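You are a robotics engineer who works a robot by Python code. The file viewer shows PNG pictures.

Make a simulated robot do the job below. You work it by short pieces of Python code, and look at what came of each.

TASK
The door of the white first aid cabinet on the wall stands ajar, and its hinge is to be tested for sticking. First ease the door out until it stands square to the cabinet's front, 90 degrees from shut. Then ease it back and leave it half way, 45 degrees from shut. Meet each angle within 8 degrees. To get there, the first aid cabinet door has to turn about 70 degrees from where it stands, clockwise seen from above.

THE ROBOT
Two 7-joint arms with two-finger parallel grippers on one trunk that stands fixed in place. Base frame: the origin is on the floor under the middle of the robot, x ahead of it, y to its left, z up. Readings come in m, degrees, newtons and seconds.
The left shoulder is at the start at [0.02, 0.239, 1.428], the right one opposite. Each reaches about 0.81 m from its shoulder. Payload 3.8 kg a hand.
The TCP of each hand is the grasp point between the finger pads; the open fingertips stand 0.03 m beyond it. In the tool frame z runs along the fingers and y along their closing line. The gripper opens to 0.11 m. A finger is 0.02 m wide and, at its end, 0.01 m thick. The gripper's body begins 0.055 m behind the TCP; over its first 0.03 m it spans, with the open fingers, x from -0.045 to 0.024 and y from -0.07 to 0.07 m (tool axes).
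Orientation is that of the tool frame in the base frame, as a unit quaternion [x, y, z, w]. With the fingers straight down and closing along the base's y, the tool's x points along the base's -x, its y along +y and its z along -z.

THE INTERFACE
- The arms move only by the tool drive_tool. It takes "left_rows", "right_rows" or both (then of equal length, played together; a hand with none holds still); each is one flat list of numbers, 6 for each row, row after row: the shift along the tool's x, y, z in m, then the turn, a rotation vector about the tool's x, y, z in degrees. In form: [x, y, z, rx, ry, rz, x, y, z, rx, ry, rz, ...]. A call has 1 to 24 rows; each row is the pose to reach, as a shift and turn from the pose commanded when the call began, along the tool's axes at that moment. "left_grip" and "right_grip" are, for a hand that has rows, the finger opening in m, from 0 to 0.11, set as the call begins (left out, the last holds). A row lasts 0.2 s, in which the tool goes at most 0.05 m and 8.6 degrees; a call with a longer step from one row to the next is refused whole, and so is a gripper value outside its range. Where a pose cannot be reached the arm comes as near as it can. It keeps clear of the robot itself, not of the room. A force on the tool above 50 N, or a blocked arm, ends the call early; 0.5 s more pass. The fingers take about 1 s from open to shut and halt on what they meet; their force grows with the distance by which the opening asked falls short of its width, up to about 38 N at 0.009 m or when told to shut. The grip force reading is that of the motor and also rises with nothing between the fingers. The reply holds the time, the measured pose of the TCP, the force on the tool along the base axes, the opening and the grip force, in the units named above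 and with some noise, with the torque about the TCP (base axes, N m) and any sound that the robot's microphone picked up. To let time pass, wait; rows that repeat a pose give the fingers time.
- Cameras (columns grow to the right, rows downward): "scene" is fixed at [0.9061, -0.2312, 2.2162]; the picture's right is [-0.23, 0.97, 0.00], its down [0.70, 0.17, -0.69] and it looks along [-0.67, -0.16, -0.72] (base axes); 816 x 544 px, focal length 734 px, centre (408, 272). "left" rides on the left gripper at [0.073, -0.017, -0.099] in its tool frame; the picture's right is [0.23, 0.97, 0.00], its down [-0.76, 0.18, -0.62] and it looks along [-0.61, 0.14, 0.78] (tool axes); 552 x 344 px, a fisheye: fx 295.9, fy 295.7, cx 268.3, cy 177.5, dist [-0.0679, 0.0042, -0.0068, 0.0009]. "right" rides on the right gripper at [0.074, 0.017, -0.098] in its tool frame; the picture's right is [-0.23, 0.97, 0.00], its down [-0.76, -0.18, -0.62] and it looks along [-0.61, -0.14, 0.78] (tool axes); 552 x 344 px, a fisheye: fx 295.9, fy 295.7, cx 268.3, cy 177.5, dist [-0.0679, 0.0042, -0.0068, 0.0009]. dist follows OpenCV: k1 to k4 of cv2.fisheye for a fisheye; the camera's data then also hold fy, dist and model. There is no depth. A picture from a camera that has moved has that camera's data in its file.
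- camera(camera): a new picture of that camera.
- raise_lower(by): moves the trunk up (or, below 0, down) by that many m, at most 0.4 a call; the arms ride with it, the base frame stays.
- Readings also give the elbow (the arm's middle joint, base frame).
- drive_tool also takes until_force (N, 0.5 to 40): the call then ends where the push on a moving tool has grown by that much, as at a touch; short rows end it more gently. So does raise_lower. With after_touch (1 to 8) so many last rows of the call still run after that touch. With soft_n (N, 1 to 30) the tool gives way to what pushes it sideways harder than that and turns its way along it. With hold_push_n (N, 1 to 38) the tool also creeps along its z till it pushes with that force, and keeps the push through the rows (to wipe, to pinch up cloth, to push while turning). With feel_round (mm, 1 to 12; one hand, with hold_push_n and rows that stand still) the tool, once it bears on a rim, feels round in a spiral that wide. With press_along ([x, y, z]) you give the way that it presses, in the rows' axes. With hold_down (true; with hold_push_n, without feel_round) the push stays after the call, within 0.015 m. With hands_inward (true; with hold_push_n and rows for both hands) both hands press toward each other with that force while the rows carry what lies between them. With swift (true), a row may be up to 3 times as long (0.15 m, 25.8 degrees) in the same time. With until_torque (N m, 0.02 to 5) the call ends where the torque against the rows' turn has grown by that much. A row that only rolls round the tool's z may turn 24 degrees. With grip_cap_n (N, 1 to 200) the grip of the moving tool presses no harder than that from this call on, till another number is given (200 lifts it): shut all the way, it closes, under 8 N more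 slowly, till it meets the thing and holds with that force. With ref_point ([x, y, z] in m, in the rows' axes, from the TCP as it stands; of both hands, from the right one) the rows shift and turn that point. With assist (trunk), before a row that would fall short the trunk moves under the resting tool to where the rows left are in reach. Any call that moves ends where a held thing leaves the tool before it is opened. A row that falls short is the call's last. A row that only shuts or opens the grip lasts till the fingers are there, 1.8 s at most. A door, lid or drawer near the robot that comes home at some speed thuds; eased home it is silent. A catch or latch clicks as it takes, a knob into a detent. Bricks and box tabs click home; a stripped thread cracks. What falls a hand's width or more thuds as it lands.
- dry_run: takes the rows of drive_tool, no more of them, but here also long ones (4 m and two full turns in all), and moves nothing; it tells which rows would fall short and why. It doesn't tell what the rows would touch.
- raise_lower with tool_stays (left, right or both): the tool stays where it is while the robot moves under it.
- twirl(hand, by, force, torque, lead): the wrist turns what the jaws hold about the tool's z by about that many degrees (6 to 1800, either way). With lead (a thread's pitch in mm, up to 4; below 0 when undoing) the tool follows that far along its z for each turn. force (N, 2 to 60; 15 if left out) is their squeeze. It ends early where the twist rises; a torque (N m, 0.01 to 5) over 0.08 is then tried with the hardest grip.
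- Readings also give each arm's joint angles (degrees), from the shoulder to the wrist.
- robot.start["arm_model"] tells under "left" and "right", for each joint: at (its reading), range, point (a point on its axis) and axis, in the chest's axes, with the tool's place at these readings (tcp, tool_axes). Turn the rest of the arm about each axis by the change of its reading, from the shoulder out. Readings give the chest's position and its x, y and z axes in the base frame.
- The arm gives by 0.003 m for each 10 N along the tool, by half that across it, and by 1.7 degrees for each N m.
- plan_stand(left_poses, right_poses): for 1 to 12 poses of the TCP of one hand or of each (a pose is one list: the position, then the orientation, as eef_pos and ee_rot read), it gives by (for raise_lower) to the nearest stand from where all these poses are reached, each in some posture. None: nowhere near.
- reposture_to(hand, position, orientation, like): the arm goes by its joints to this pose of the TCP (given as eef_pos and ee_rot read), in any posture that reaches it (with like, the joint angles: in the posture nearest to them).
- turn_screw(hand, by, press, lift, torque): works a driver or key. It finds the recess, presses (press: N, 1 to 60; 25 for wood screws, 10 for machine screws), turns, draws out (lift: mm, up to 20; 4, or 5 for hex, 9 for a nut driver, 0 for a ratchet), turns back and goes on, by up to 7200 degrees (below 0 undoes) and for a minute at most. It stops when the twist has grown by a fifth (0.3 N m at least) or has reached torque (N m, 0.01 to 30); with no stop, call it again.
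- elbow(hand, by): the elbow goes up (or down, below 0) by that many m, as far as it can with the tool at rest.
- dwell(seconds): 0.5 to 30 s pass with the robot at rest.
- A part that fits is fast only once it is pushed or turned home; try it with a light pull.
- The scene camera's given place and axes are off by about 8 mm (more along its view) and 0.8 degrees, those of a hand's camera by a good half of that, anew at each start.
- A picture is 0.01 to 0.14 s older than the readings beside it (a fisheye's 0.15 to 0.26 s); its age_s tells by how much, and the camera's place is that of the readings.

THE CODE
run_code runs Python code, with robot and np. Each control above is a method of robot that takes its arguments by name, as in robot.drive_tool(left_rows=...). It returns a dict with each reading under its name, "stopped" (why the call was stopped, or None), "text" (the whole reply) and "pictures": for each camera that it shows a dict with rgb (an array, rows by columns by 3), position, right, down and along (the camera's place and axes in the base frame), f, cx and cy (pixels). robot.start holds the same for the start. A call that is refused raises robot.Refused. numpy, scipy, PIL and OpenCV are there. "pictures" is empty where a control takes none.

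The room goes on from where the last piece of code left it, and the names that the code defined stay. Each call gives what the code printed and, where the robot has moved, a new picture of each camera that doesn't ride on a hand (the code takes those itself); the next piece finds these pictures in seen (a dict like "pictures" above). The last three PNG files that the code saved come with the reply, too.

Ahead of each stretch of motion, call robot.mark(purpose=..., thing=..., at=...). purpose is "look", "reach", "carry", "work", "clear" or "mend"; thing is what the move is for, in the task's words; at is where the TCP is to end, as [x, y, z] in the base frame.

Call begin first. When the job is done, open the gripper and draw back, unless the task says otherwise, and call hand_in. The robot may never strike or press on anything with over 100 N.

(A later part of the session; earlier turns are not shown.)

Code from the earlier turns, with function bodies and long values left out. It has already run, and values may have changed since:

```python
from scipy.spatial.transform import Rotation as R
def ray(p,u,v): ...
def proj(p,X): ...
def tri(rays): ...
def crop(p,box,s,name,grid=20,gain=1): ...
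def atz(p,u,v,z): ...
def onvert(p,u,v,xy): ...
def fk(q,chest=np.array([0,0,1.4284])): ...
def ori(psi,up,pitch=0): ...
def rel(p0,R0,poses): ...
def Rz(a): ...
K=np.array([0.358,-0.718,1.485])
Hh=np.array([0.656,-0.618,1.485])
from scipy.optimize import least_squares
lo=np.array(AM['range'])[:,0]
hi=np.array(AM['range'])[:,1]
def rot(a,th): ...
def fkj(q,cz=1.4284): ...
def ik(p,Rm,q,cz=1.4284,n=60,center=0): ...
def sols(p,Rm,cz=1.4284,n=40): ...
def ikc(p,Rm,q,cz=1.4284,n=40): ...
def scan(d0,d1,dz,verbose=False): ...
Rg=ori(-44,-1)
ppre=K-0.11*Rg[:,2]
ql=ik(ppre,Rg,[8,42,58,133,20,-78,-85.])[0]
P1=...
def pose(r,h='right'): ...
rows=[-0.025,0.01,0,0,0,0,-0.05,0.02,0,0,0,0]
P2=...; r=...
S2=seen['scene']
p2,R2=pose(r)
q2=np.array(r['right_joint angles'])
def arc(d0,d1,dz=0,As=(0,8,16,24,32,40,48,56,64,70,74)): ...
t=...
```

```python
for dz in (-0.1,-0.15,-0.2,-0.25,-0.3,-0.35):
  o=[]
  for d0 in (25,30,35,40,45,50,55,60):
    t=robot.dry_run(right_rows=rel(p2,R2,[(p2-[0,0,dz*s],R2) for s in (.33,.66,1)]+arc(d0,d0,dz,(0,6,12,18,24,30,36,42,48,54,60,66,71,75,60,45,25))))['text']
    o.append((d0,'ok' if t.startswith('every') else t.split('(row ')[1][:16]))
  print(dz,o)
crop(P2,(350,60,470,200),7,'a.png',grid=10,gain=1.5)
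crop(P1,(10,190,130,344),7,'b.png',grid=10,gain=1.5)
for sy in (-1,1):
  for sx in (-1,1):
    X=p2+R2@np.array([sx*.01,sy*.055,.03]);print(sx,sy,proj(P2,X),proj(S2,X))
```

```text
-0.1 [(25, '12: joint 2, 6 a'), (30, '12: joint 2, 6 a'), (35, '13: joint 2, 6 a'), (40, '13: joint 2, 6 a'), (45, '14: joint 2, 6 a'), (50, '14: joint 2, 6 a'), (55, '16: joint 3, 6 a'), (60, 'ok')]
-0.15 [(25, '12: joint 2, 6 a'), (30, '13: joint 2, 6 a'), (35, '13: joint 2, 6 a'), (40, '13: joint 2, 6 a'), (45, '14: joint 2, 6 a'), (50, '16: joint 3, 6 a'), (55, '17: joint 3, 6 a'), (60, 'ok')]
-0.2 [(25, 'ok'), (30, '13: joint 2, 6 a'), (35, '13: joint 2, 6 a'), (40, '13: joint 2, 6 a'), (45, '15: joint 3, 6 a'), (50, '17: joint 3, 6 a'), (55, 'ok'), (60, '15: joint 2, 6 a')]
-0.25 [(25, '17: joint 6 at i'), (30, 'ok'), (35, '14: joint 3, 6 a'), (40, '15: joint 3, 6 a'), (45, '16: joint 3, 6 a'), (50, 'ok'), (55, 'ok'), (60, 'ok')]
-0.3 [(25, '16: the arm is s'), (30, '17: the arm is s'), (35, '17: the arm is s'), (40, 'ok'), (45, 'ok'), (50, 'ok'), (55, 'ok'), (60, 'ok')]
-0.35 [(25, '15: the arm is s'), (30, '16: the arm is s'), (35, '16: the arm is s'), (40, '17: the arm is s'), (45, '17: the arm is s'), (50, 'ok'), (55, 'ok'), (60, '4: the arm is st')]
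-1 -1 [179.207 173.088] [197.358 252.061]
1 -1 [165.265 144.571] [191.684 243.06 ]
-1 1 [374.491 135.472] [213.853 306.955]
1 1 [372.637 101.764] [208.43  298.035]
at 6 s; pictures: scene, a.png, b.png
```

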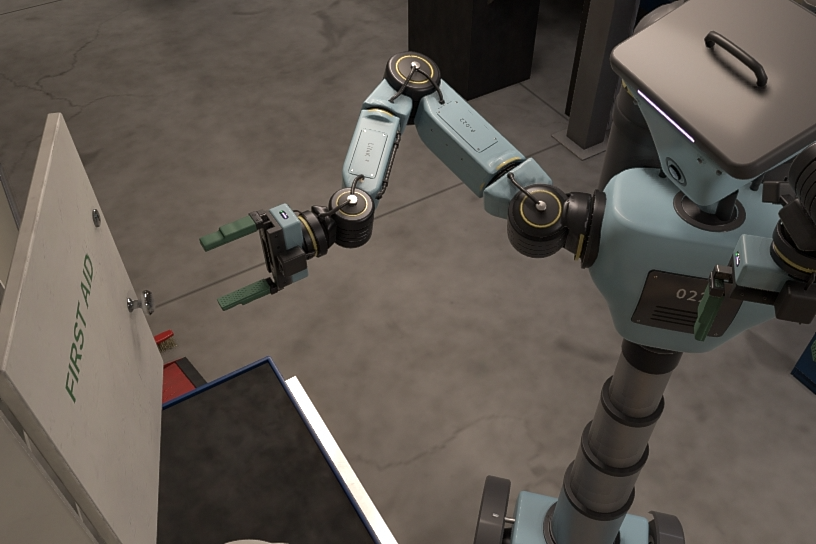

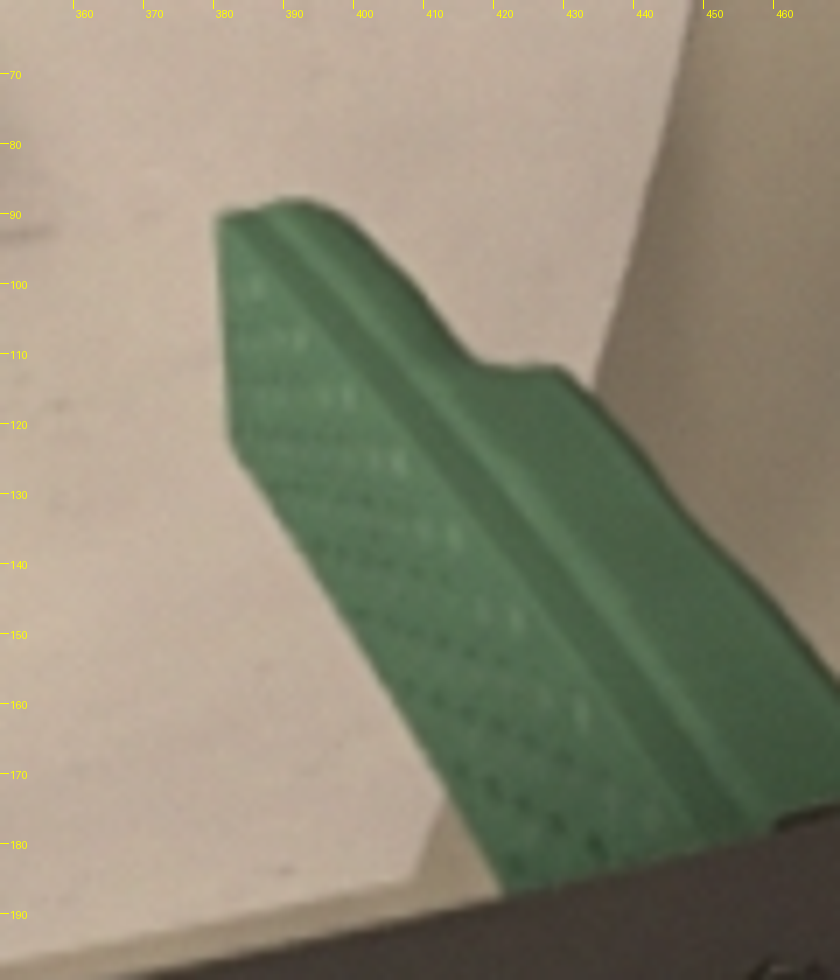

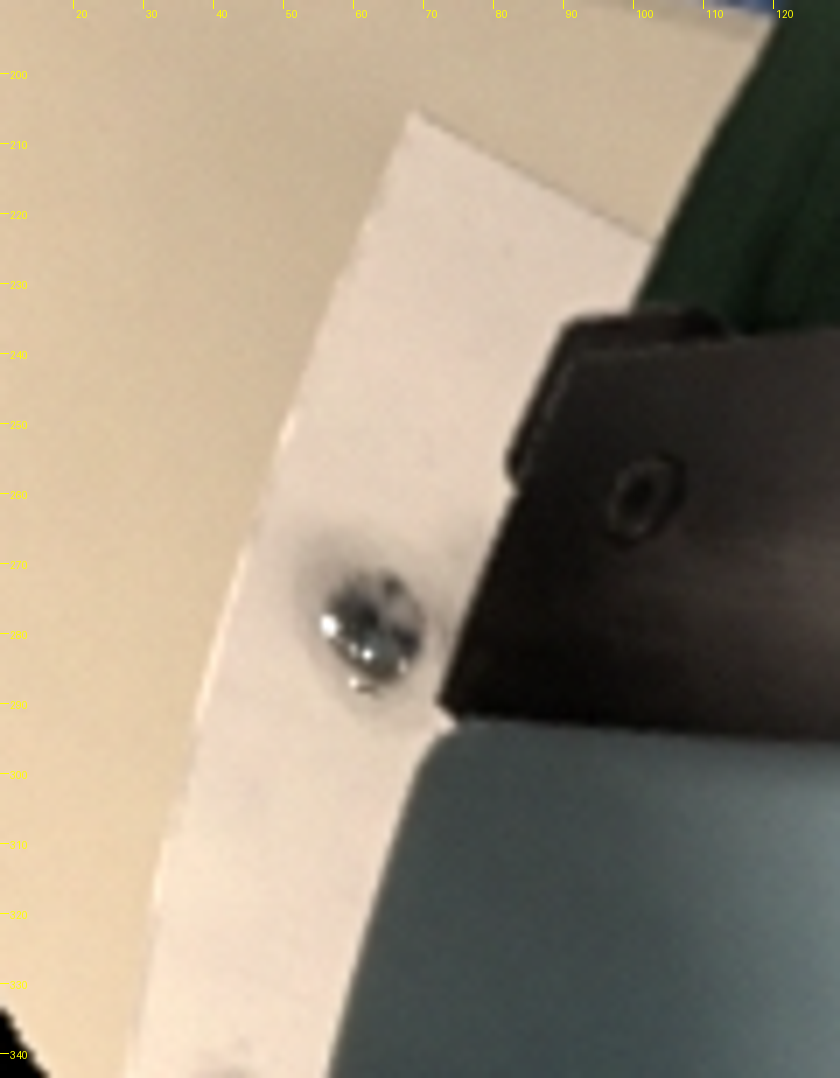

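```python
def adj(p,x):
    B=np.column_stack([p['right'],p['down'],p['along']]);Bn=B@R.from_rotvec(np.radians(x[3:6])).as_matrix()
    q={k:v for k,v in p.items()};q['position']=p['position']+B@x[:3];q['right'],q['down'],q['along']=Bn.T;return q
def doorpts(d,th=None):
    Hx,Hy,th0,W,zb,zt,ks,kn,kz,ls,lz,fs,fz=d
    u=np.array([np.cos(np.radians(th0)),np.sin(np.radians(th0)),0]);n=np.array([u[1],-u[0],0]);O=np.array([Hx,Hy,0]);Z=np.array([0,0,1.])
    return dict(knob=O+ks*u+kn*n+kz*Z,base=O+ks*u+.002*n+kz*Z,lock=O+ls*u+.002*n+lz*Z,tf=O+W*u+zt*Z,th=O+zt*Z,bf=O+W*u+zb*Z,bh=O+zb*Z,F=O+fs*u+fz*Z)
obs=[('s',P0_scene,dict(knob=(147.3,301.8),base=(129,304),lock=(96,217.3),tf=(60.5,112),th=(4,370),bf=(162.7,359.5),F=(74.3,402.5))),
('r',P0_right,dict(knob=(49.7,238.5),lock=(17,304),bf=(68.8,168.5))),
('r',P1,dict(knob=(63,279),bf=(68.5,205.3))),
('r',P2,dict(knob=(274.5,67.5),base=(270.8,53.5),lock=(118.3,91.3),tf=(29.5,110),bh=(408.5,185),F=(220,204))),
('l',P0_left,dict(bh=(9,165)))]
fo=[('s',S2,-1,-1,(205.3,251)),('s',S2,1,1,(216.5,299)),('s',S2,-1,1,(222,307.5)),
('r',P2,-1,-1,(183.5,161)),('r',P2,1,-1,(170.5,134)),('r',P2,-1,1,(382.5,122.5)),('r',P2,1,1,(380.5,90.3))]
def res(x):
    cam=dict(s=x[0:6],r=x[6:12],l=x[12:18]);D=doorpts(x[18:31]);f=x[31:34];o=[]
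    for c,p,ob in obs:
        q=adj(p,cam[c])
        for k,uv in ob.items():o+=list((proj(q,D[k])-uv)/0.8)
    for c,p,sx,sy,uv in fo:
        X=p2+R2@(np.array([sx*.01,sy*.055,.03])+f*[sx,sy,1]);o+=list((proj(adj(p,cam[c]),X)-uv)/1.0)
    o+=list(x[0:3]/.006)+list(x[3:6]/.55)+list(x[6:9]/.003)+list(x[9:12]/.35)+list(x[12:15]/.003)+list(x[15:18]/.35)+list(f/[.001,.001,.002])
    return np.array(o)
x0=np.r_[np.zeros(18),[.651,-.611,205,.353,1.307,1.755,.311,.027,1.485,.32,1.63,.08,1.58],0,0,0]
s=least_squares(res,x0,x_scale='jac');X=s.x
sd=np.sqrt(np.diag(np.linalg.inv(s.jac.T@s.jac)))
np.set_printoptions(precision=4)
print(s.cost,X[:6],X[6:12],X[12:18],X[31:],sep='\n');print(X[18:31]);print(sd[18:31]);print(s.fun.round(1))
D=doorpts(X[18:31]);print(D)
sc=adj(P0_scene,X[:6]);rc2=adj(P2,X[6:12])
print('knob dia',40/296*np.linalg.norm(D['knob']-rc2['position']))
for u,v in [(47.5,113),(60.5,112),(0,398)]: print(atz(sc,u,v,X[23]))
print('cab corner',atz(rc2,78.5,54,X[23]+0.002))
```

```text
9.776134654300613
[-0.0006 -0.0013  0.0009 -0.0666 -0.6566 -0.2073]
[-0.0038  0.0053  0.0019 -0.0148 -0.0361  0.1359]
[-0.      0.0001  0.     -0.0166  0.0008 -0.0223]
[-0.0005  0.001   0.0018]
[  0.6547  -0.6174 205.3138   0.3538   1.304    1.7559   0.3101   0.0241   1.4836   0.3198   1.6302   0.0631   1.6174]
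[0.0022 0.0015 0.2654 0.0023 0.0016 0.0016 0.0021 0.0009 0.0006 0.0022 0.0011 0.0015 0.0016]
[-0.6 -0.2  0.9  0.3 -0.4 -0.   0.1 -0.1  0.6 -0.1  0.   0.6 -0.7  0.2  0.9  0.2  0.3 -0.6  0.9 -0.  -0.6  0.1 -0.6  0.4 -0.7  0.7  0.6 -0.9 -0.2
  0.2 -0.6 -0.2 -0.3  0.6  0.1 -0.9  0.   0.  -0.1  0.2  0.2 -0.5 -0.2 -0.5  0.   0.6  0.2 -0.1 -0.2 -0.   0.1  0.1 -0.1 -0.2  0.2 -0.1 -1.2 -0.4
 -1.3  1.8  0.6 -0.  -0.1  0.4 -0.   0.   0.  -0.   0.  -0.1 -0.5  1.   0.9]
{'knob': array([ 0.3641, -0.7282,  1.4836]), 'base': array([ 0.3735, -0.7482,  1.4836]), 'lock': array([ 0.3648, -0.7523,  1.6302]), 'tf': array([ 0.3349, -0.7687,  1.7559]), 'th': array([ 0.6547, -0.6174,  1.7559]), 'bf': array([ 0.3349, -0.7687,  1.304 ]), 'bh': array([ 0.6547, -0.6174,  1.304 ]), 'F': array([ 0.5977, -0.6443,  1.6174])}
knob dia 0.031429551253850864
[ 0.34   -0.7815  1.7559]
[ 0.335  -0.7686  1.7559]
[ 0.6781 -0.6049  1.7559]
cab corner [ 0.4189 -0.8837  1.7579]
at 6 s; pictures: none, as the robot has not moved
```

```python
K=D['knob'].copy();Hh=np.array([0.658,-0.6245,K[2]])
for dz in (-0.24,-0.27,-0.3):
  o=[]
  for d0 in (40,45,50,55,60):
    t=robot.dry_run(right_rows=rel(p2,R2,[(p2-[0,0,dz*s],R2) for s in (.33,.66,1)]+arc(d0,d0,dz,(0,6,12,18,24,30,36,42,48,54,60,66,71,75,60,45,25))))['text']
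    o.append((d0,'ok' if t.startswith('every') else t.split('(row ')[1][:16]))
  print(dz,o)
```

```text
-0.24 [(40, '15: joint 3, 6 a'), (45, '16: joint 3, 6 a'), (50, 'ok'), (55, 'ok'), (60, 'ok')]
-0.27 [(40, '14: joint 2, 6 a'), (45, '17: joint 3, 6 a'), (50, 'ok'), (55, 'ok'), (60, 'ok')]
-0.3 [(40, 'ok'), (45, 'ok'), (50, 'ok'), (55, 'ok'), (60, 'ok')]
at 6 s; pictures: scene
```

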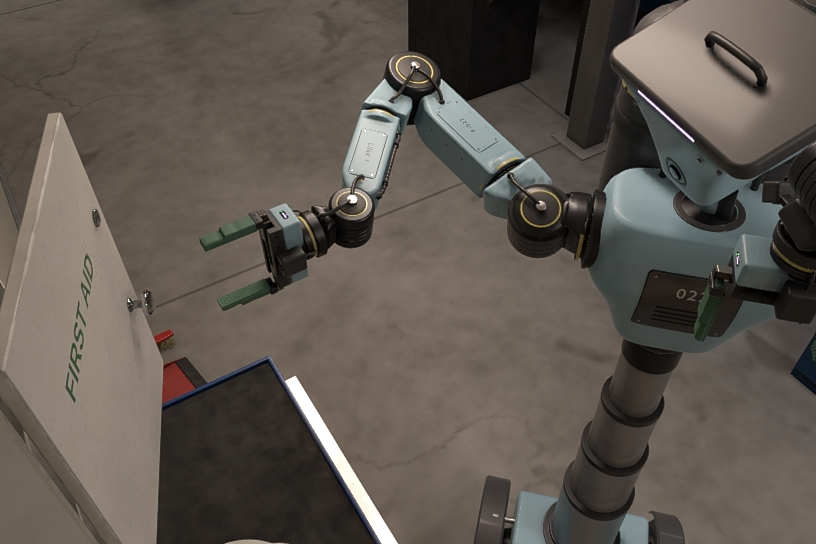

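```python
robot.mark(purpose='reach',thing='knob of the first aid cabinet door (trunk height for the whole swing)',at=[float(v) for v in p2])
r=robot.raise_lower(by=-0.29,tool_stays='right');print(r['text'])
p3,R3=pose(r)
for d0 in (35,40,45,50,55,60):
    t=robot.dry_run(right_rows=rel(p3,R3,arc(d0,d0,0,(0,6,12,18,24,30,36,42,48,54,60,66,71,75,60,45,25))))['text'];print(d0,t[:200])
P3=robot.camera(camera='right')['pictures']['right']
print(proj(adj(P3,X[6:12]),K))
crop(P3,(0,0,552,344),2,'a.png',grid=50)
```

```text
t: 11.0
left_eef_pos: [0.3414, 0.014, 1.3292]
left_ee_rot: [0.0, 1.0, 0.0, 0.001]
left_wrist_force: [0.1, -1.0, -0.3]
left_torque: [-0.01, 0.01, -0.01]
left_gripper_width: 0.1101
left_grip_force: 0.1
left_joint angles: [136.2, 8.6, -84.1, 69.1, -48.4, 114.9, -107.4]
left_elbow: [0.2404, 0.259, 1.3763]
right_eef_pos: [0.2801, -0.642, 1.485]
right_ee_rot: [-0.278, 0.652, -0.65, 0.275]
right_wrist_force: [-0.7, -0.7, -0.3]
right_torque: [0.02, 0.0, 0.04]
right_gripper_width: 0.1099
right_grip_force: 0.1
right_joint angles: [37.4, 146.7, -20.7, 96.8, 78.9, -35.3, -35.5]
right_elbow: [-0.1168, -0.4261, 1.3697]
trunk travel left (down, up): [-0.235, 0.335]
chest position: [-0.0003, 0.0, 1.141]
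chest axes: [[1.0, 0.0, 0.0], [0.0, 1.0, 0.0], [0.0, 0.0, 1.0]]
stops so far: 1
35 right hand would fall short: row 10, 11, 12, 13, 14, 15, 16 (row 10: joint 2, 6 at its end (1 is at the shoulder); short by 0.013 m and 2.0 degrees; another posture of the arm reaches the last pose; w
40 right hand would fall short: row 11, 12, 13, 14, 15 (row 11: joint 2, 6 at its end (1 is at the shoulder); short by 0.032 m and 6.0 degrees; another posture of the arm reaches the last pose; with assi
45 right hand would fall short: row 11, 12, 13, 14, 15 (row 11: joint 2, 6 at its end (1 is at the shoulder); short by 0.017 m and 3.0 degrees; another posture of the arm reaches the last pose; with assi
50 right hand would fall short: row 12, 13, 14, 15 (row 12: joint 2, 6 at its end (1 is at the shoulder); short by 0.035 m and 6.0 degrees; another posture of the arm reaches the last pose; with assist t
55 right hand would fall short: row 12, 13, 14, 15 (row 12: joint 2, 6 at its end (1 is at the shoulder); short by 0.02 m and 4.0 degrees; another posture of the arm reaches the last pose; with assist th
60 right hand would fall short: row 12, 13, 14, 15 (row 12: joint 2, 6 at its end (1 is at the shoulder); short by 0.004 m and 1.0 degrees; another posture of the arm reaches the last pose; with assist t
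[274.0974  67.9121]
at 11 s; pictures: scene, a.png
```

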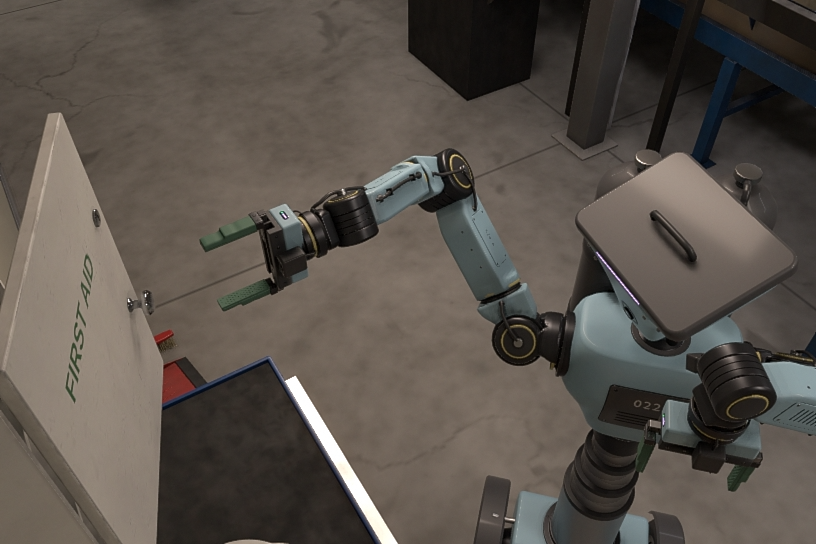

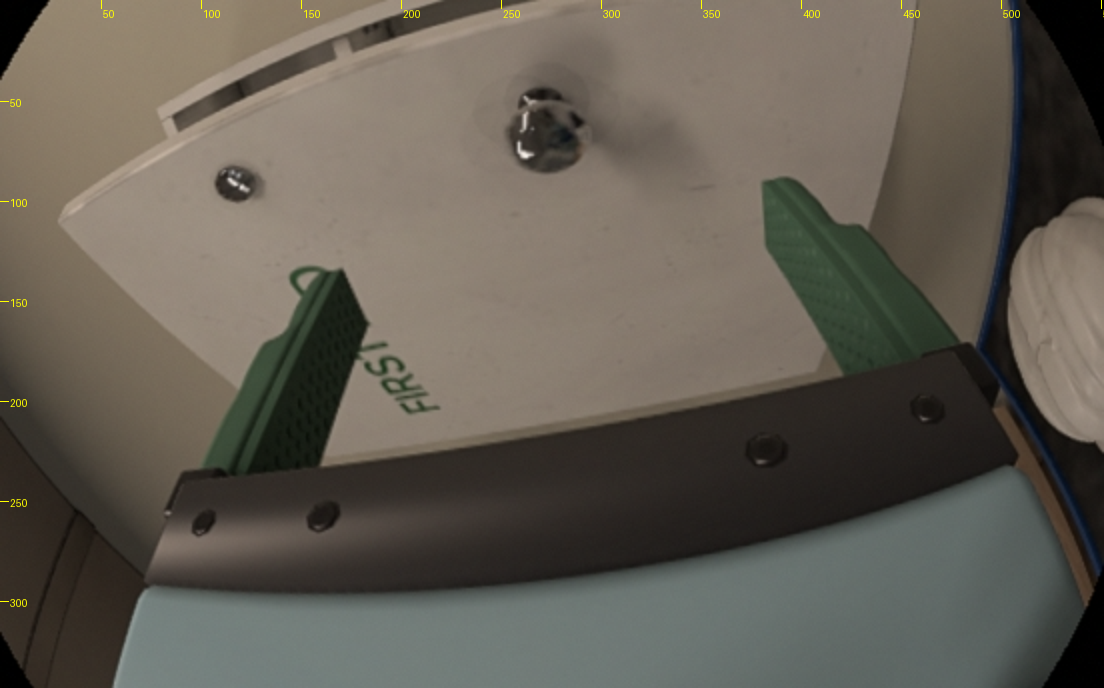

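```python
As=(0,6,12,18,24,30,36,42,48,54,60,66,70,74,78,70,60,45,25)
def okk(t): return 'ok' if t.startswith('every') else t.split('(row ')[1][:22]
for d0 in (21,35,45,55,60,65,70):
    o=[]
    for d1 in (60,65,70,75,80):
        if d1<d0: continue
        t=robot.dry_run(right_rows=rel(p3,R3,arc(d0,d1,0,As)))['text'];o.append((d1,okk(t)))
    print(d0,o)
q3=np.array(r['right_joint angles'])
for d0,d1 in [(65,65),(50,70)]:
    q=q3.copy()
    for a,(p,Rm) in zip(As,arc(d0,d1,0,As[:15])):
        q,e,pts=ikc(p,Rm,q,1.141,12);print(a,q.round(0),round(e,4),pts[3],pts[5])
```

```text
21 [(60, '12: joint 2, 6 at its '), (65, '13: joint 2, 6 at its '), (70, '14: joint 2, 6 at its '), (75, '15: joint 2, 6 at its '), (80, 'ok')]
35 [(60, '12: joint 2, 6 at its '), (65, '13: joint 2, 6 at its '), (70, '14: joint 2, 6 at its '), (75, '15: joint 2, 6 at its '), (80, 'ok')]
45 [(60, '12: joint 2, 6 at its '), (65, '13: joint 2, 6 at its '), (70, '14: joint 2, 6 at its '), (75, '15: joint 2, 6 at its '), (80, '15: joint 2, 6 at its ')]
55 [(60, '12: joint 2, 6 at its '), (65, '13: joint 2, 6 at its '), (70, '14: joint 2, 6 at its '), (75, '15: joint 2, 6 at its '), (80, '15: joint 2, 6 at its ')]
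60 [(60, '12: joint 2, 6 at its '), (65, '13: joint 2, 6 at its '), (70, '14: joint 2, 6 at its '), (75, '15: joint 2, 6 at its '), (80, '15: joint 2, 6 at its ')]
65 [(65, '13: joint 2, 6 at its '), (70, '14: joint 2, 6 at its '), (75, '15: joint 2, 6 at its '), (80, '15: joint 2, 6 at its ')]
70 [(70, '1: the arm is stretche'), (75, '1: the arm is stretche'), (80, '1: the arm is stretche')]
0 [   0.  117.   32.   32.  144.  -64. -135.] 0.0 [ 0.0448 -0.5194  1.3007] [ 0.1561 -0.7282  1.4837]
6 [  20.  109.   27.   59.  115.  -56. -112.] 0.0 [ 0.0042 -0.5399  1.2589] [ 0.148  -0.6751  1.4837]
12 [ 27. 103.  30.  75.  92. -59. -93.] 0.0 [ 0.0029 -0.5494  1.2308] [ 0.1455 -0.6215  1.4837]
18 [ 24. 100.  38.  87.  76. -64. -78.] 0.0 [ 0.0113 -0.5531  1.2183] [ 0.1486 -0.5679  1.4837]
24 [ 25. 102.  35.  96.  67. -68. -64.] 0.0 [ 0.0066 -0.5505  1.2277] [ 0.1573 -0.515   1.4836]
30 [ 21. 106.  36. 102.  61. -72. -52.] 0.0 [ 0.0045 -0.5437  1.2488] [ 0.1715 -0.4633  1.4836]
36 [ 14. 112.  39. 106.  56. -78. -40.] 0.0 [ 0.0082 -0.5317  1.2785] [ 0.191  -0.4133  1.4836]
42 [  7. 118.  42. 108.  53. -84. -31.] 0.0 [ 0.0199 -0.5135  1.3124] [ 0.2156 -0.3656  1.4836]
48 [  0. 125.  46. 107.  51. -91. -23.] 0.0 [ 0.0405 -0.4894  1.345 ] [ 0.2451 -0.3208  1.4836]
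54 [ -7. 133.  49. 103.  50. -98. -18.] 0.0 [ 0.0692 -0.4606  1.3717] [ 0.2791 -0.2793  1.4836]
60 [ -15.  140.   53.   98.   49. -105.  -14.] 0.0 [ 0.1044 -0.4292  1.3889] [ 0.3173 -0.2416  1.4836]
66 [ -23.  146.   57.   89.   47. -110.  -14.] 0.0 [ 0.1448 -0.3968  1.3946] [ 0.3592 -0.2081  1.4836]
70 [ -29.  151.   61.   82.   43. -114.  -15.] 0.0 [ 0.1743 -0.375   1.391 ] [ 0.3889 -0.1883  1.4836]
74 [ -36.  155.   66.   74.   37. -117.  -18.] 0.0 [ 0.2063 -0.3525  1.3801] [ 0.42   -0.1706  1.4836]
78 [ -43.  159.   73.   64.   27. -119.  -23.] 0.0 [ 0.2389 -0.3265  1.3629] [ 0.4523 -0.1551  1.4836]
0 [  21.  114.   16.   57.  117.  -46. -108.] 0.0 [-0.0016 -0.5307  1.2795] [ 0.1632 -0.6743  1.4837]
6 [ 31. 110.  15.  72.  95. -49. -89.] 0.0 [-0.0156 -0.5388  1.2575] [ 0.1585 -0.6282  1.4837]
12 [ 33. 106.  20.  83.  78. -56. -75.] 0.0 [-0.0111 -0.5456  1.2397] [ 0.1583 -0.5816  1.4837]
18 [ 28. 104.  29.  92.  66. -65. -65.] 0.0 [ 0.0009 -0.5489  1.2323] [ 0.1625 -0.535   1.4836]
24 [ 22. 105.  35.  98.  59. -71. -55.] 0.0 [ 0.0053 -0.5463  1.2414] [ 0.1712 -0.4889  1.4836]
30 [ 18. 109.  36. 103.  56. -76. -45.] 0.0 [ 0.0044 -0.5379  1.264 ] [ 0.1843 -0.4438  1.4836]
36 [ 13. 114.  39. 106.  53. -81. -36.] 0.0 [ 0.0096 -0.5253  1.2916] [ 0.2016 -0.3999  1.4836]
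42 [  6. 120.  42. 107.  52. -87. -29.] 0.0 [ 0.022  -0.508   1.3209] [ 0.2231 -0.3577  1.4836]
48 [ -0. 126.  46. 106.  51. -92. -22.] 0.0 [ 0.0419 -0.4865  1.3484] [ 0.2486 -0.3177  1.4836]
54 [ -7. 132.  49. 103.  51. -98. -18.] 0.0 [ 0.0685 -0.4617  1.3708] [ 0.2779 -0.2803  1.4836]
60 [ -14.  138.   53.   99.   49. -103.  -15.] 0.0 [ 0.1008 -0.435   1.3856] [ 0.3106 -0.2456  1.4836]
66 [ -22.  144.   58.   92.   47. -108.  -14.] 0.0 [ 0.1374 -0.4072  1.3914] [ 0.3466 -0.2142  1.4836]
70 [ -27.  148.   61.   86.   44. -111.  -15.] 0.0 [ 0.1639 -0.3883  1.3896] [ 0.3722 -0.1952  1.4836]
74 [ -33.  152.   66.   80.   39. -114.  -17.] 0.0 [ 0.1921 -0.3688  1.3825] [ 0.399  -0.1778  1.4836]
78 [ -40.  155.   72.   72.   32. -116.  -21.] 0.0 [ 0.222  -0.3479  1.3694] [ 0.4268 -0.1622  1.4836]
at 11 s; pictures: scene
```

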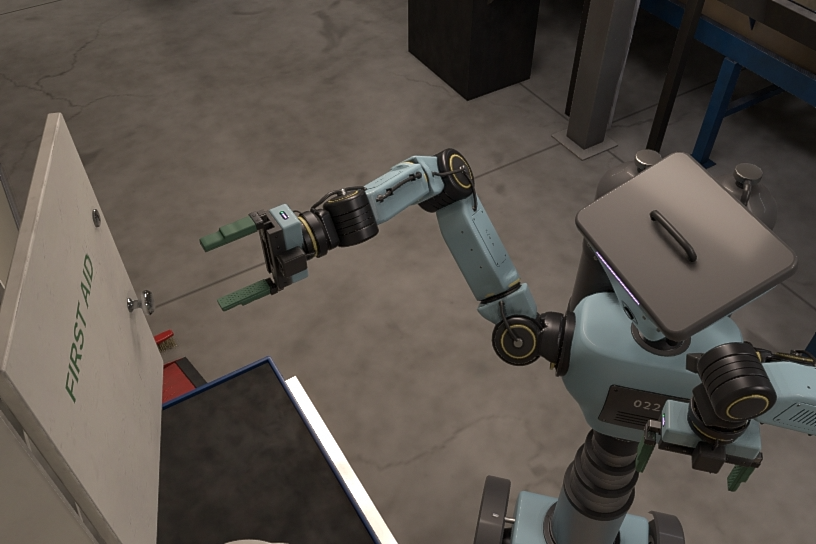

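```python
def selfmotion(p,Rm,q,cz,sign,n=60):
    q=ik(p,Rm,q,cz)[0];prev=None;out=[]
    for i in range(n):
        pp,RR,pts,J=fkj(q,cz);nv=np.linalg.svd(J)[2][-1]
        if prev is None:
            if (fkj(q+nv,cz)[2][3][2]-pts[3][2])*sign<0:nv=-nv
        elif nv@prev<0:nv=-nv
        prev=nv;out.append((q.copy(),pts[3].copy()))
        qn=q+6*nv
        if (qn<lo).any() or (qn>hi).any():break
        q=ik(p,Rm,qn,cz)[0]
    return out
sm=selfmotion(p3,R3,q3,1.141,-1)
for q,e in sm[::2]:print(q.round(0),e)
ql_=min(sm,key=lambda s:s[1][2])[0]
for d0,d1 in [(35,35),(45,45),(55,55),(25,45)]:
    q=ql_.copy();print(d0,d1)
    A2=list(range(0,76,3))
    for a,(p,Rm) in zip(A2,arc(d0,d1,0,A2)):
        q,e,pts=ik(p,Rm,q,1.141)
        if a%12==0:print(a,q.round(0),round(e,4),pts[3],pts[5])
```

```text
[ 37. 147. -21.  97.  79. -35. -35.] [-0.1177 -0.4249  1.3673]
[ 40. 140. -16.  97.  75. -42. -38.] [-0.114  -0.4513  1.3452]
[ 42. 134. -11.  97.  71. -49. -41.] [-0.105  -0.4759  1.3227]
[ 44. 127.  -6.  97.  67. -56. -44.] [-0.0911 -0.4978  1.3005]
[ 44. 121.   0.  97.  63. -62. -48.] [-0.073  -0.5163  1.2795]
[ 43. 114.   7.  97.  59. -68. -51.] [-0.0524 -0.5308  1.2607]
[ 41. 109.  15.  97.  56. -73. -54.] [-0.0318 -0.5409  1.2453]
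[ 36. 105.  23.  97.  53. -77. -57.] [-0.014  -0.547   1.2342]
[ 30. 102.  32.  97.  50. -79. -59.] [-0.0002 -0.5504  1.2265]
[ 23. 100.  41.  97.  48. -81. -61.] [ 0.0103 -0.5523  1.2213]
[ 15.  99.  50.  97.  47. -83. -62.] [ 0.0185 -0.5534  1.2175]
[  8.  98.  59.  97.  46. -84. -63.] [ 0.0253 -0.5541  1.2146]
[ -0.  98.  68.  97.  45. -85. -64.] [ 0.0311 -0.5545  1.2122]
[ -8.  98.  77.  97.  44. -85. -65.] [ 0.0364 -0.5547  1.2101]
[-16.  97.  86.  97.  43. -86. -66.] [ 0.0414 -0.5548  1.2082]
[-24.  97.  95.  97.  42. -87. -67.] [ 0.0463 -0.5548  1.2065]
[-32.  98. 104.  97.  42. -88. -68.] [ 0.0514 -0.5547  1.2047]
[-40.  98. 112.  97.  41. -89. -68.] [ 0.0568 -0.5545  1.203 ]
[-48.  98. 121.  97.  40. -89. -69.] [ 0.0629 -0.5541  1.2011]
[-55.  99. 130.  97.  38. -90. -71.] [ 0.0701 -0.5534  1.1991]
[-63. 101. 139.  97.  37. -92. -72.] [ 0.0789 -0.5523  1.1968]
35 35
0 [-63. 105. 140.  70.  50. -72. -91.] 0.0 [ 0.1001 -0.5454  1.2075] [ 0.184  -0.6242  1.4837]
12 [-65. 104. 137.  90.  35. -84. -71.] 0.0 [ 0.0988 -0.5471  1.201 ] [ 0.1944 -0.5256  1.4836]
24 [ -64.  111.  132.  100.   20. -101.  -61.] 0.0 [ 0.1328 -0.5325  1.2177] [ 0.2251 -0.4314  1.4836]
36 [ -61.  122.  123.  101.    4. -115.  -57.] 0.013 [ 0.1794 -0.5003  1.2461] [ 0.2747 -0.3456  1.4836]
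48 [ -66.  139.  130.   93.  -24. -115.  -67.] 0.1888 [ 0.2475 -0.4342  1.2631] [ 0.315  -0.2696  1.5035]
60 [ -66.  147.  127.   77.  -41. -115.  -66.] 0.171 [ 0.2715 -0.3947  1.2725] [ 0.3897 -0.2591  1.5114]
72 [ -66.  147.  120.   54.  -46. -115.  -58.] 0.2373 [ 0.2737 -0.3931  1.2702] [ 0.4764 -0.339   1.4835]
45 45
0 [ -60.  106.  142.   63.   60.  -73. -102.] 0.0 [ 0.1015 -0.5432  1.2153] [ 0.1686 -0.657   1.4837]
12 [-65. 102. 139.  87.  47. -79. -77.] 0.0 [ 0.087  -0.5506  1.197 ] [ 0.1726 -0.5545  1.4836]
24 [-64. 107. 135. 100.  31. -95. -63.] 0.0 [ 0.114  -0.541   1.2096] [ 0.1977 -0.4551  1.4836]
36 [ -62.  118.  128.  104.   15. -111.  -57.] 0.0 [ 0.1633 -0.5128  1.2372] [ 0.243  -0.3631  1.4836]
48 [ -35.  128.   84.   99.   23. -115.  -35.] 0.0767 [ 0.1505 -0.4765  1.3179] [ 0.3062 -0.2821  1.4836]
60 [ -22.  147.   50.   84.   47. -115.  -12.] 0.0525 [ 0.1445 -0.3955  1.3955] [ 0.3851 -0.2412  1.4835]
72 [ -38.  147.   57.   63.   38. -115.  -16.] 0.2016 [ 0.2056 -0.3936  1.3565] [ 0.4663 -0.3022  1.4711]
55 55
0 [ -54.  110.  144.   51.   67.  -77. -115.] 0.0 [ 0.1074 -0.5366  1.2335] [ 0.1592 -0.692   1.4837]
12 [-64. 101. 141.  82.  59. -77. -86.] 0.0 [ 0.0816 -0.5519  1.1961] [ 0.1561 -0.5868  1.4837]
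24 [-65. 104. 138.  99.  43. -89. -67.] 0.0 [ 0.0973 -0.5473  1.2019] [ 0.1749 -0.4833  1.4836]
36 [ -63.  114.  132.  106.   26. -105.  -58.] 0.0 [ 0.1451 -0.5245  1.2279] [ 0.2148 -0.3859  1.4836]
48 [ -54.  125.  113.  104.   15. -115.  -48.] 0.0395 [ 0.1805 -0.4879  1.2715] [ 0.274  -0.2989  1.4836]
60 [ -23.  142.   59.   91.   42. -115.  -17.] 0.0007 [ 0.1408 -0.4154  1.384 ] [ 0.3501 -0.2263  1.4836]
72 [ -35.  147.   62.   71.   38. -115.  -17.] 0.1388 [ 0.1963 -0.3926  1.3648] [ 0.4377 -0.2594  1.4808]
25 45
0 [-64. 105. 137.  75.  38. -73. -81.] 0.0 [ 0.1046 -0.5444  1.2063] [ 0.2048 -0.5944  1.4837]
12 [-65. 106. 135.  91.  28. -87. -68.] 0.0 [ 0.1085 -0.5436  1.2049] [ 0.2114 -0.5088  1.4836]
24 [ -64.  112.  131.  100.   16. -102.  -61.] 0.0 [ 0.1387 -0.5295  1.2203] [ 0.2345 -0.4249  1.4836]
36 [ -62.  122.  124.  101.    4. -115.  -58.] 0.0111 [ 0.1798 -0.5004  1.2453] [ 0.2738 -0.346   1.4836]
48 [ -66.  137.  129.   96.  -18. -115.  -65.] 0.1749 [ 0.2419 -0.4422  1.2603] [ 0.3093 -0.273   1.4977]
60 [ -66.  147.  128.   82.  -35. -115.  -66.] 0.1834 [ 0.2712 -0.395   1.2728] [ 0.3648 -0.2397  1.5107]
72 [ -66.  147.  119.   63.  -36. -115.  -57.] 0.1807 [ 0.274  -0.3928  1.2698] [ 0.4567 -0.2942  1.4852]
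at 11 s; pictures: none, as the robot has not moved
```

```python
DEP=0.017;D0=58
def gpose(a,delta,Hc=None,Kc=None):
    Hc=Hh if Hc is None else Hc;Kc=K if Kc is None else Kc
    Rm=ori(-64.7-a+delta,-1);k=Hc+Rz(-a)@(Kc-Hc);return k-DEP*Rm[:,2],Rm
def ease(n): s=np.arange(1,n+1)/n;return s*s*(3-2*s)
def line(pa,Ra,pb,Rb,n):
    rv=R.from_matrix(Ra.T@Rb).as_rotvec()
    return [(pa+(pb-pa)*s,Ra@R.from_rotvec(rv*s).as_matrix()) for s in ease(n)]
def dl(a): return D0+np.clip((a-30)/40,0,1.2)*19
pg,Rg=gpose(0,D0)
app=line(p3,R3,pg,Rg,9)
t=robot.dry_run(right_rows=rel(p3,R3,app+[gpose(a,dl(a)) for a in (8,16,24,30,37,44,51,58,64,70,74,60,45,35,25)]))['text'];print(t)
if t.startswith('every'):
    robot.mark(purpose='reach',thing='knob of the first aid cabinet door',at=[float(v) for v in pg])
    r=robot.drive_tool(right_rows=rel(p3,R3,app),right_grip=0.06);print(r['text'],pg)
    P4=robot.camera(camera='right')['pictures']['right'];S4=robot.camera(camera='scene')['pictures']['scene']
    print(proj(adj(P4,X[6:12]),K))
    crop(P4,(0,0,552,344),3,'a.png',grid=50,gain=1.3)
    crop(S4,(90,210,250,350),7,'b.png',grid=10,gain=1.3)
```

```text
every row is in reach
t: 13.3
left_eef_pos: [0.3415, 0.0143, 1.3289]
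left_ee_rot: [0.0, 1.0, 0.0, 0.001]
left_wrist_force: [-1.0, -0.8, 0.0]
left_torque: [0.0, 0.01, -0.02]
left_gripper_width: 0.1101
left_grip_force: 0.0
left_joint angles: [136.4, 8.4, -84.0, 68.4, -48.4, 115.3, -107.7]
left_elbow: [0.2414, 0.2558, 1.3744]
right_eef_pos: [0.3466, -0.7258, 1.4834]
right_ee_rot: [0.469, -0.526, 0.529, -0.472]
right_wrist_force: [0.0, 0.2, 0.3]
right_torque: [-0.02, 0.01, -0.01]
right_gripper_width: 0.0595
right_grip_force: 0.0
right_joint angles: [10.3, 115.0, 24.4, 44.5, 133.2, -54.0, -124.6]
right_elbow: [0.0192, -0.5274, 1.2882]
right joints allow a turn about the tool's z of: [300.0, -50.0]
trunk travel left (down, up): [-0.235, 0.335]
chest position: [-0.0009, 0.0001, 1.1381]
chest axes: [[1.0, 0.0, 0.0], [0.0, 1.0, -0.0001], [0.0, 0.0001, 1.0]]
stops so far: 1 [ 0.3472 -0.7262  1.4836]
[280.0747 135.8862]
at 13 s; pictures: scene, a.png, b.png
```

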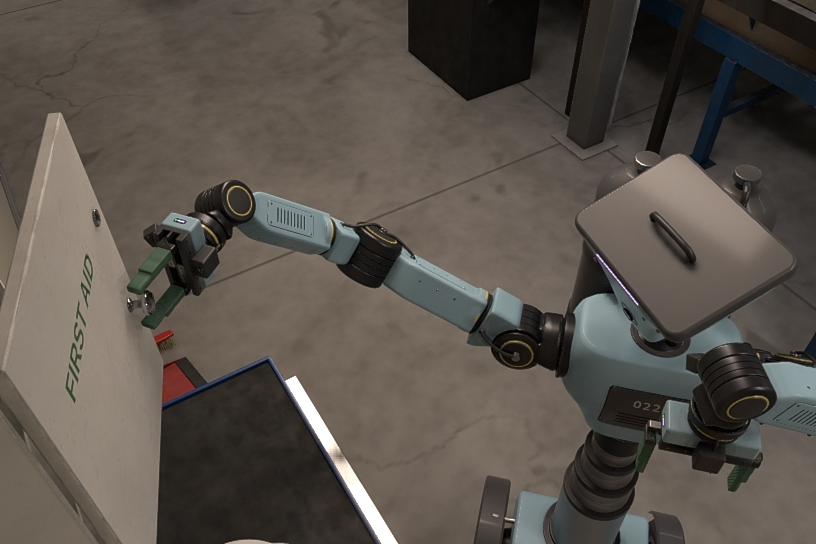

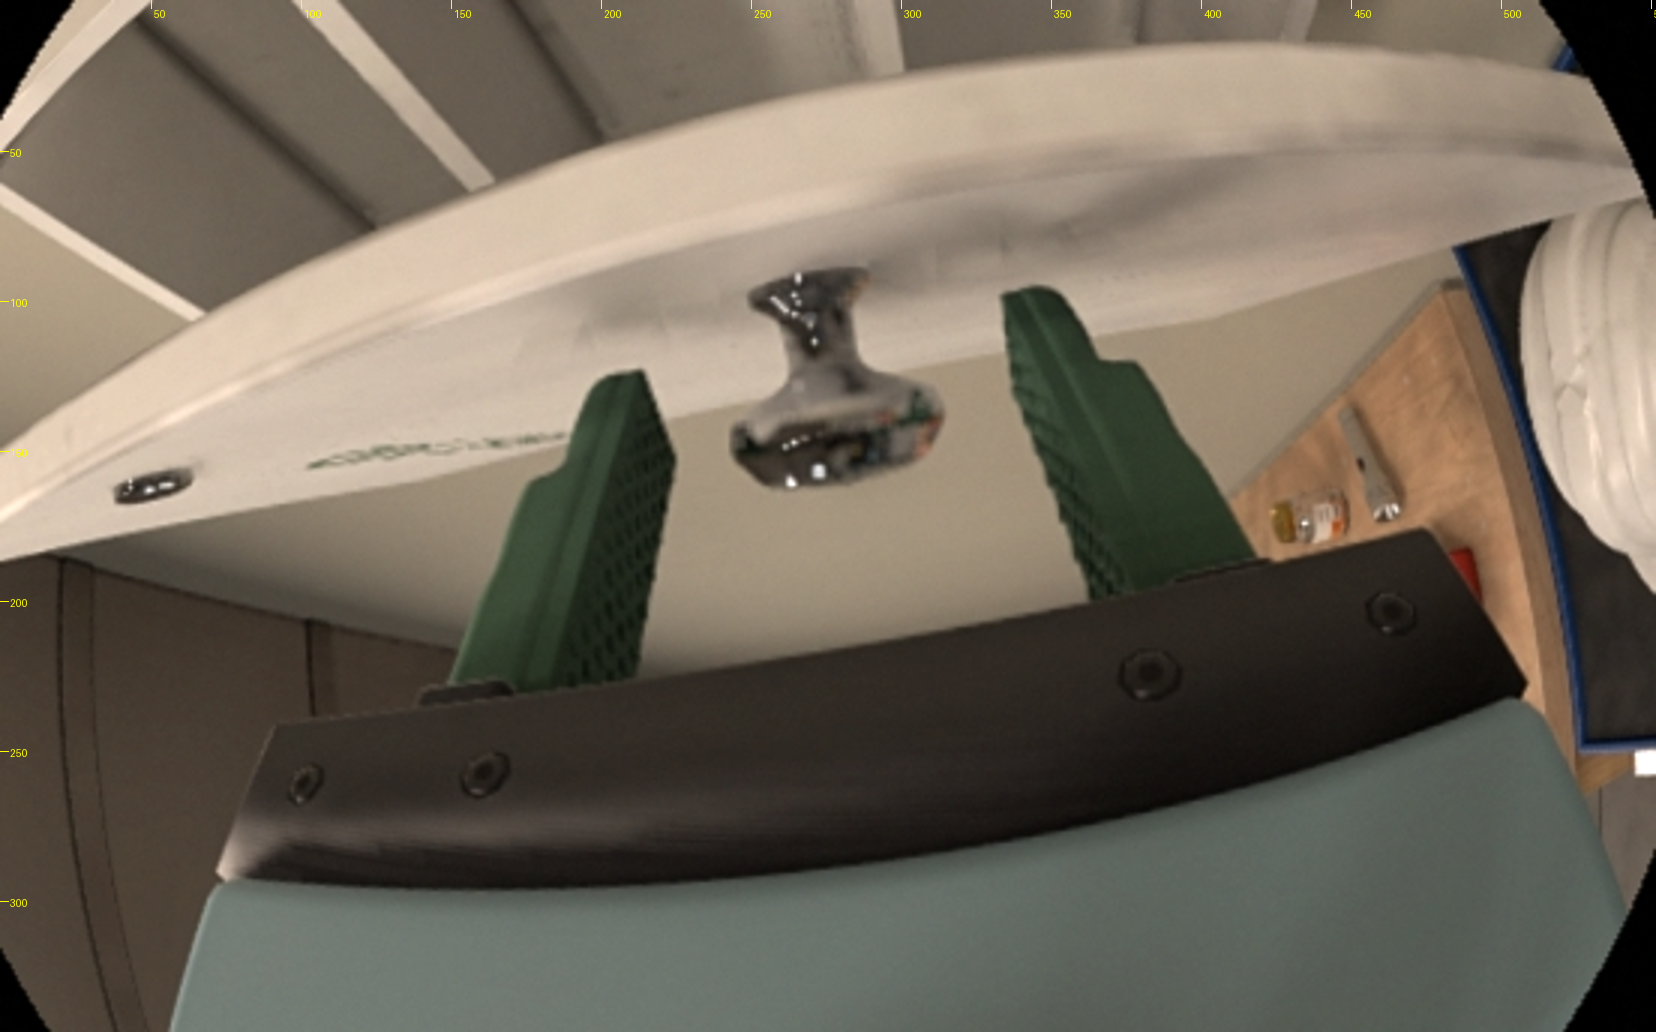

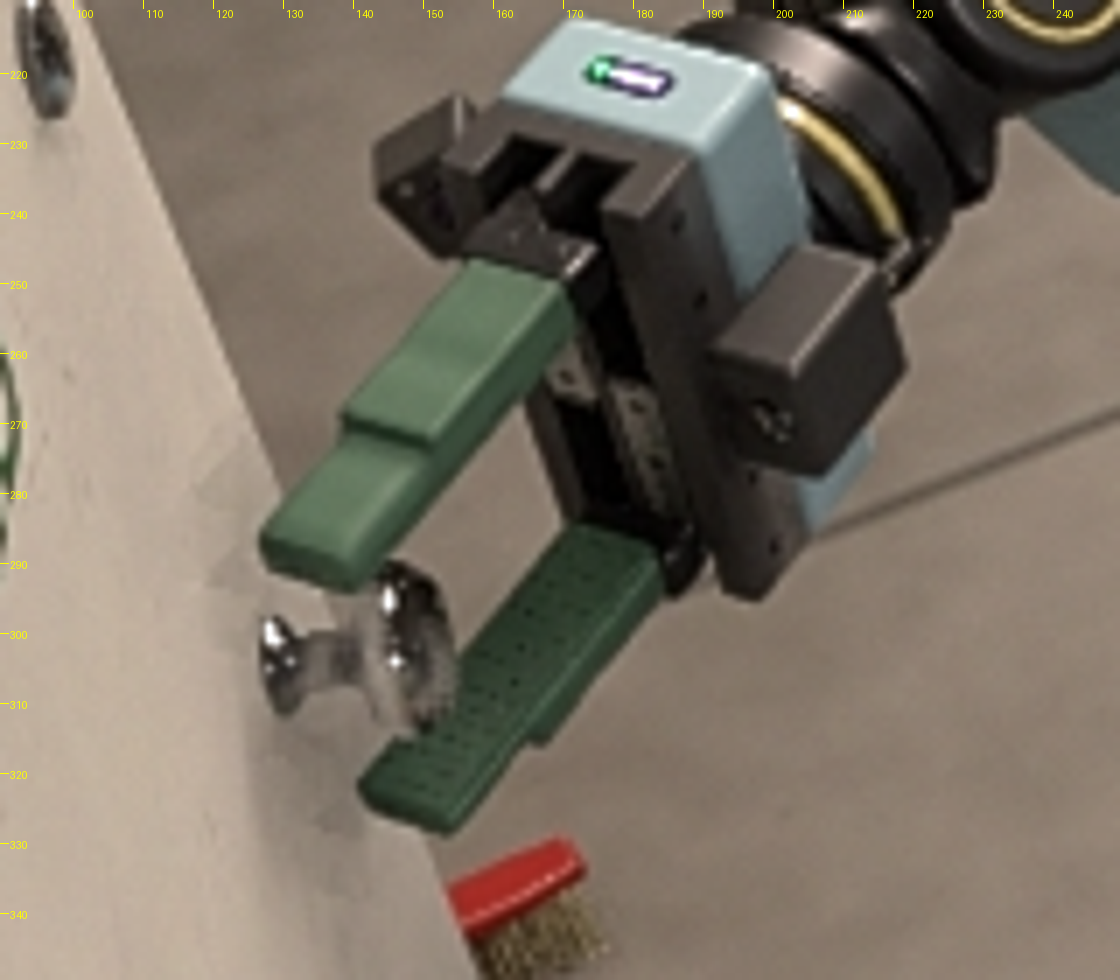

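```python
robot.mark(purpose='reach',thing='knob of the first aid cabinet door',at=[float(v) for v in pg])
r=robot.drive_tool(right_rows=[0,0,0,0,0,0],right_grip=0.0,grip_cap_n=26)
def show(r):
    print({k:r[k] for k in ['t','stopped','right_eef_pos','right_ee_rot','right_wrist_force','right_torque','right_gripper_width','right_grip_force','right_joint angles','right_elbow']})
    print([l for l in r['text'].split('\n') if not l.startswith(('left_','right_','chest','trunk','t:'))])
show(r);r5=r
P5=robot.camera(camera='right')['pictures']['right']
crop(P5,(150,40,400,240),5,'a.png',grid=20,gain=1.3)
```

```text
{'t': 14.8, 'stopped': None, 'right_eef_pos': [0.3464, -0.7265, 1.4847], 'right_ee_rot': [0.47, -0.527, 0.528, -0.472], 'right_wrist_force': [-0.1, 0.4, 0.2], 'right_torque': [0.01, -0.02, -0.01], 'right_gripper_width': 0.0336, 'right_grip_force': 22.9, 'right_joint angles': [10.3, 115.0, 24.4, 44.4, 133.2, -54.1, -124.7], 'right_elbow': [0.0192, -0.5274, 1.2882]}
["right joints allow a turn about the tool's z of: [300.0, -50.0]", 'stops so far: 1']
at 15 s; pictures: scene, a.png
```

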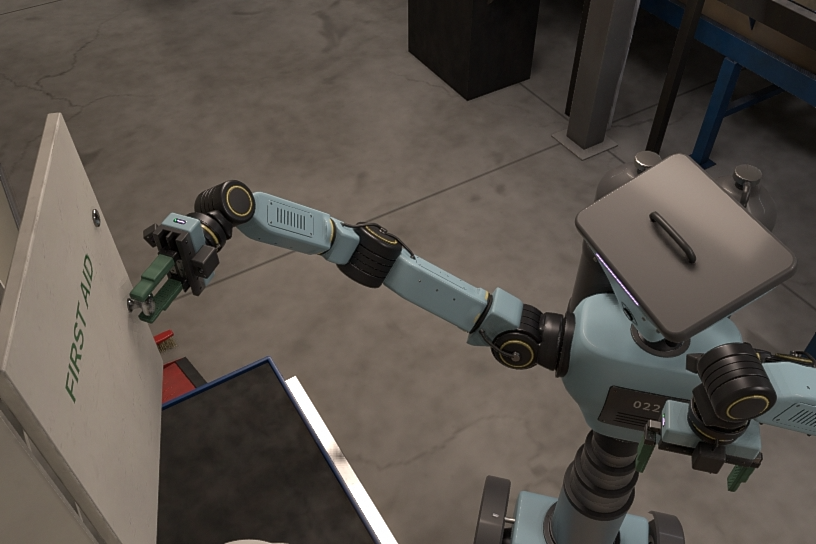

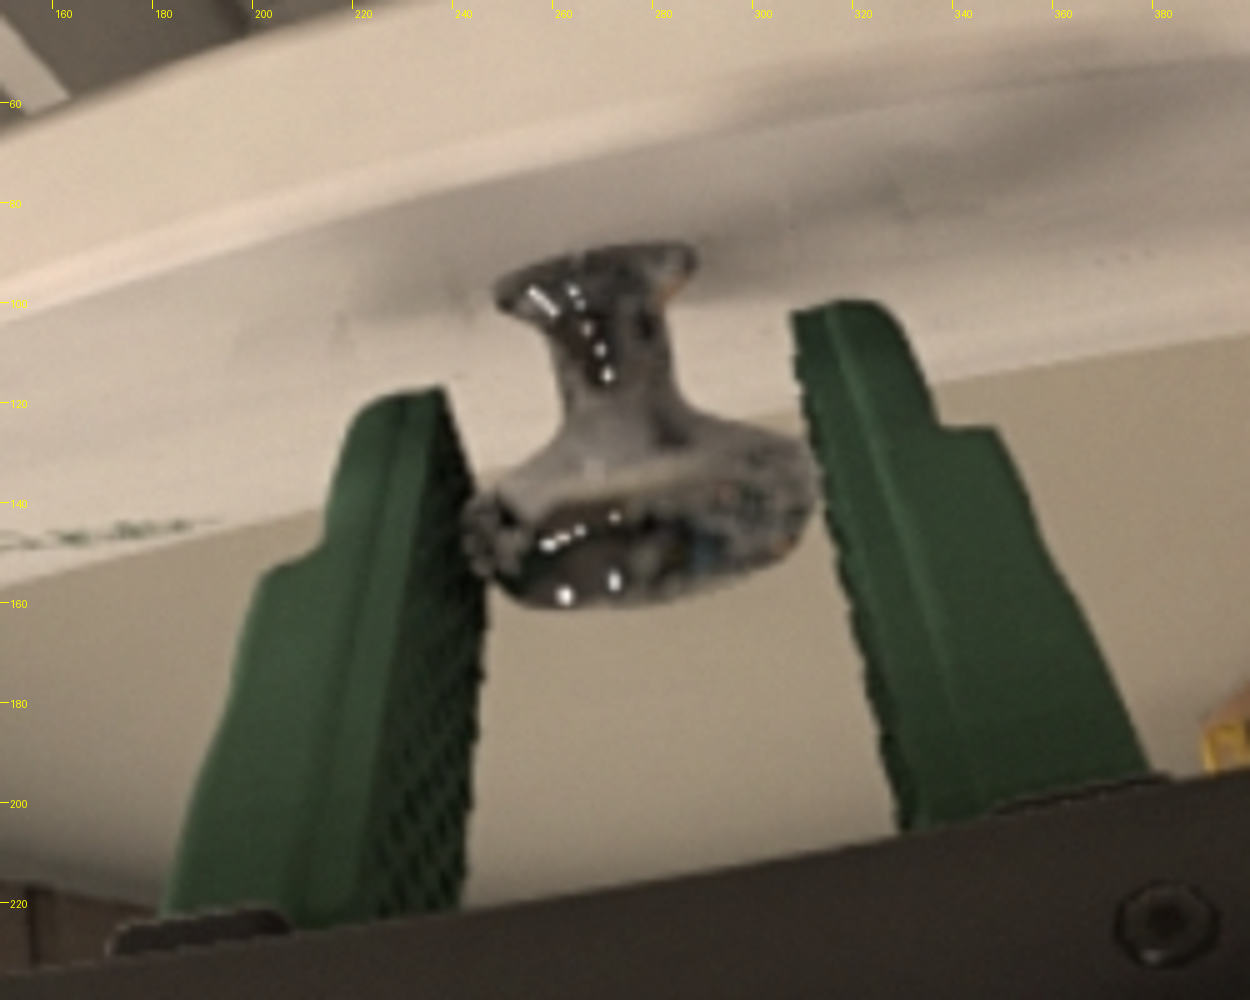

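```python
ps=[gpose(a,dl(a)) for a in 28*ease(11)]
robot.mark(purpose='work',thing='first aid cabinet door, ease out to 90 degrees',at=[float(v) for v in gpose(70,dl(70))[0]])
r=robot.drive_tool(right_rows=rel(pg,Rg,ps),soft_n=8);show(r);r6=r
p6,R6=pose(r);print('planned',ps[-1][0],'rot err',np.degrees(R.from_matrix(R6@ps[-1][1].T).as_rotvec()))
P6=robot.camera(camera='right')['pictures']['right'];S6=robot.camera(camera='scene')['pictures']['scene']
crop(P6,(0,0,552,344),2,'a.png',grid=50,gain=1.3)
crop(S6,(0,60,330,544),3,'b.png',grid=20,gain=1.3)
```

```text
{'t': 17.5, 'stopped': None, 'right_eef_pos': [0.3302, -0.5673, 1.4841], 'right_ee_rot': [0.324, -0.625, 0.63, -0.327], 'right_wrist_force': [-5.9, 1.3, -0.4], 'right_torque': [-0.13, -0.14, -0.15], 'right_gripper_width': 0.0335, 'right_grip_force': 22.6, 'right_joint angles': [34.7, 138.0, -6.0, 101.7, 73.7, -43.5, -32.4], 'right_elbow': [-0.0892, -0.4561, 1.348]}
["right joints allow a turn about the tool's z of: [220.0, -140.0]", 'stops so far: 1']
planned [ 0.3358 -0.5684  1.4836] rot err [-0.2461 -0.4035 -0.4662]
at 18 s; pictures: scene, a.png, b.png
```

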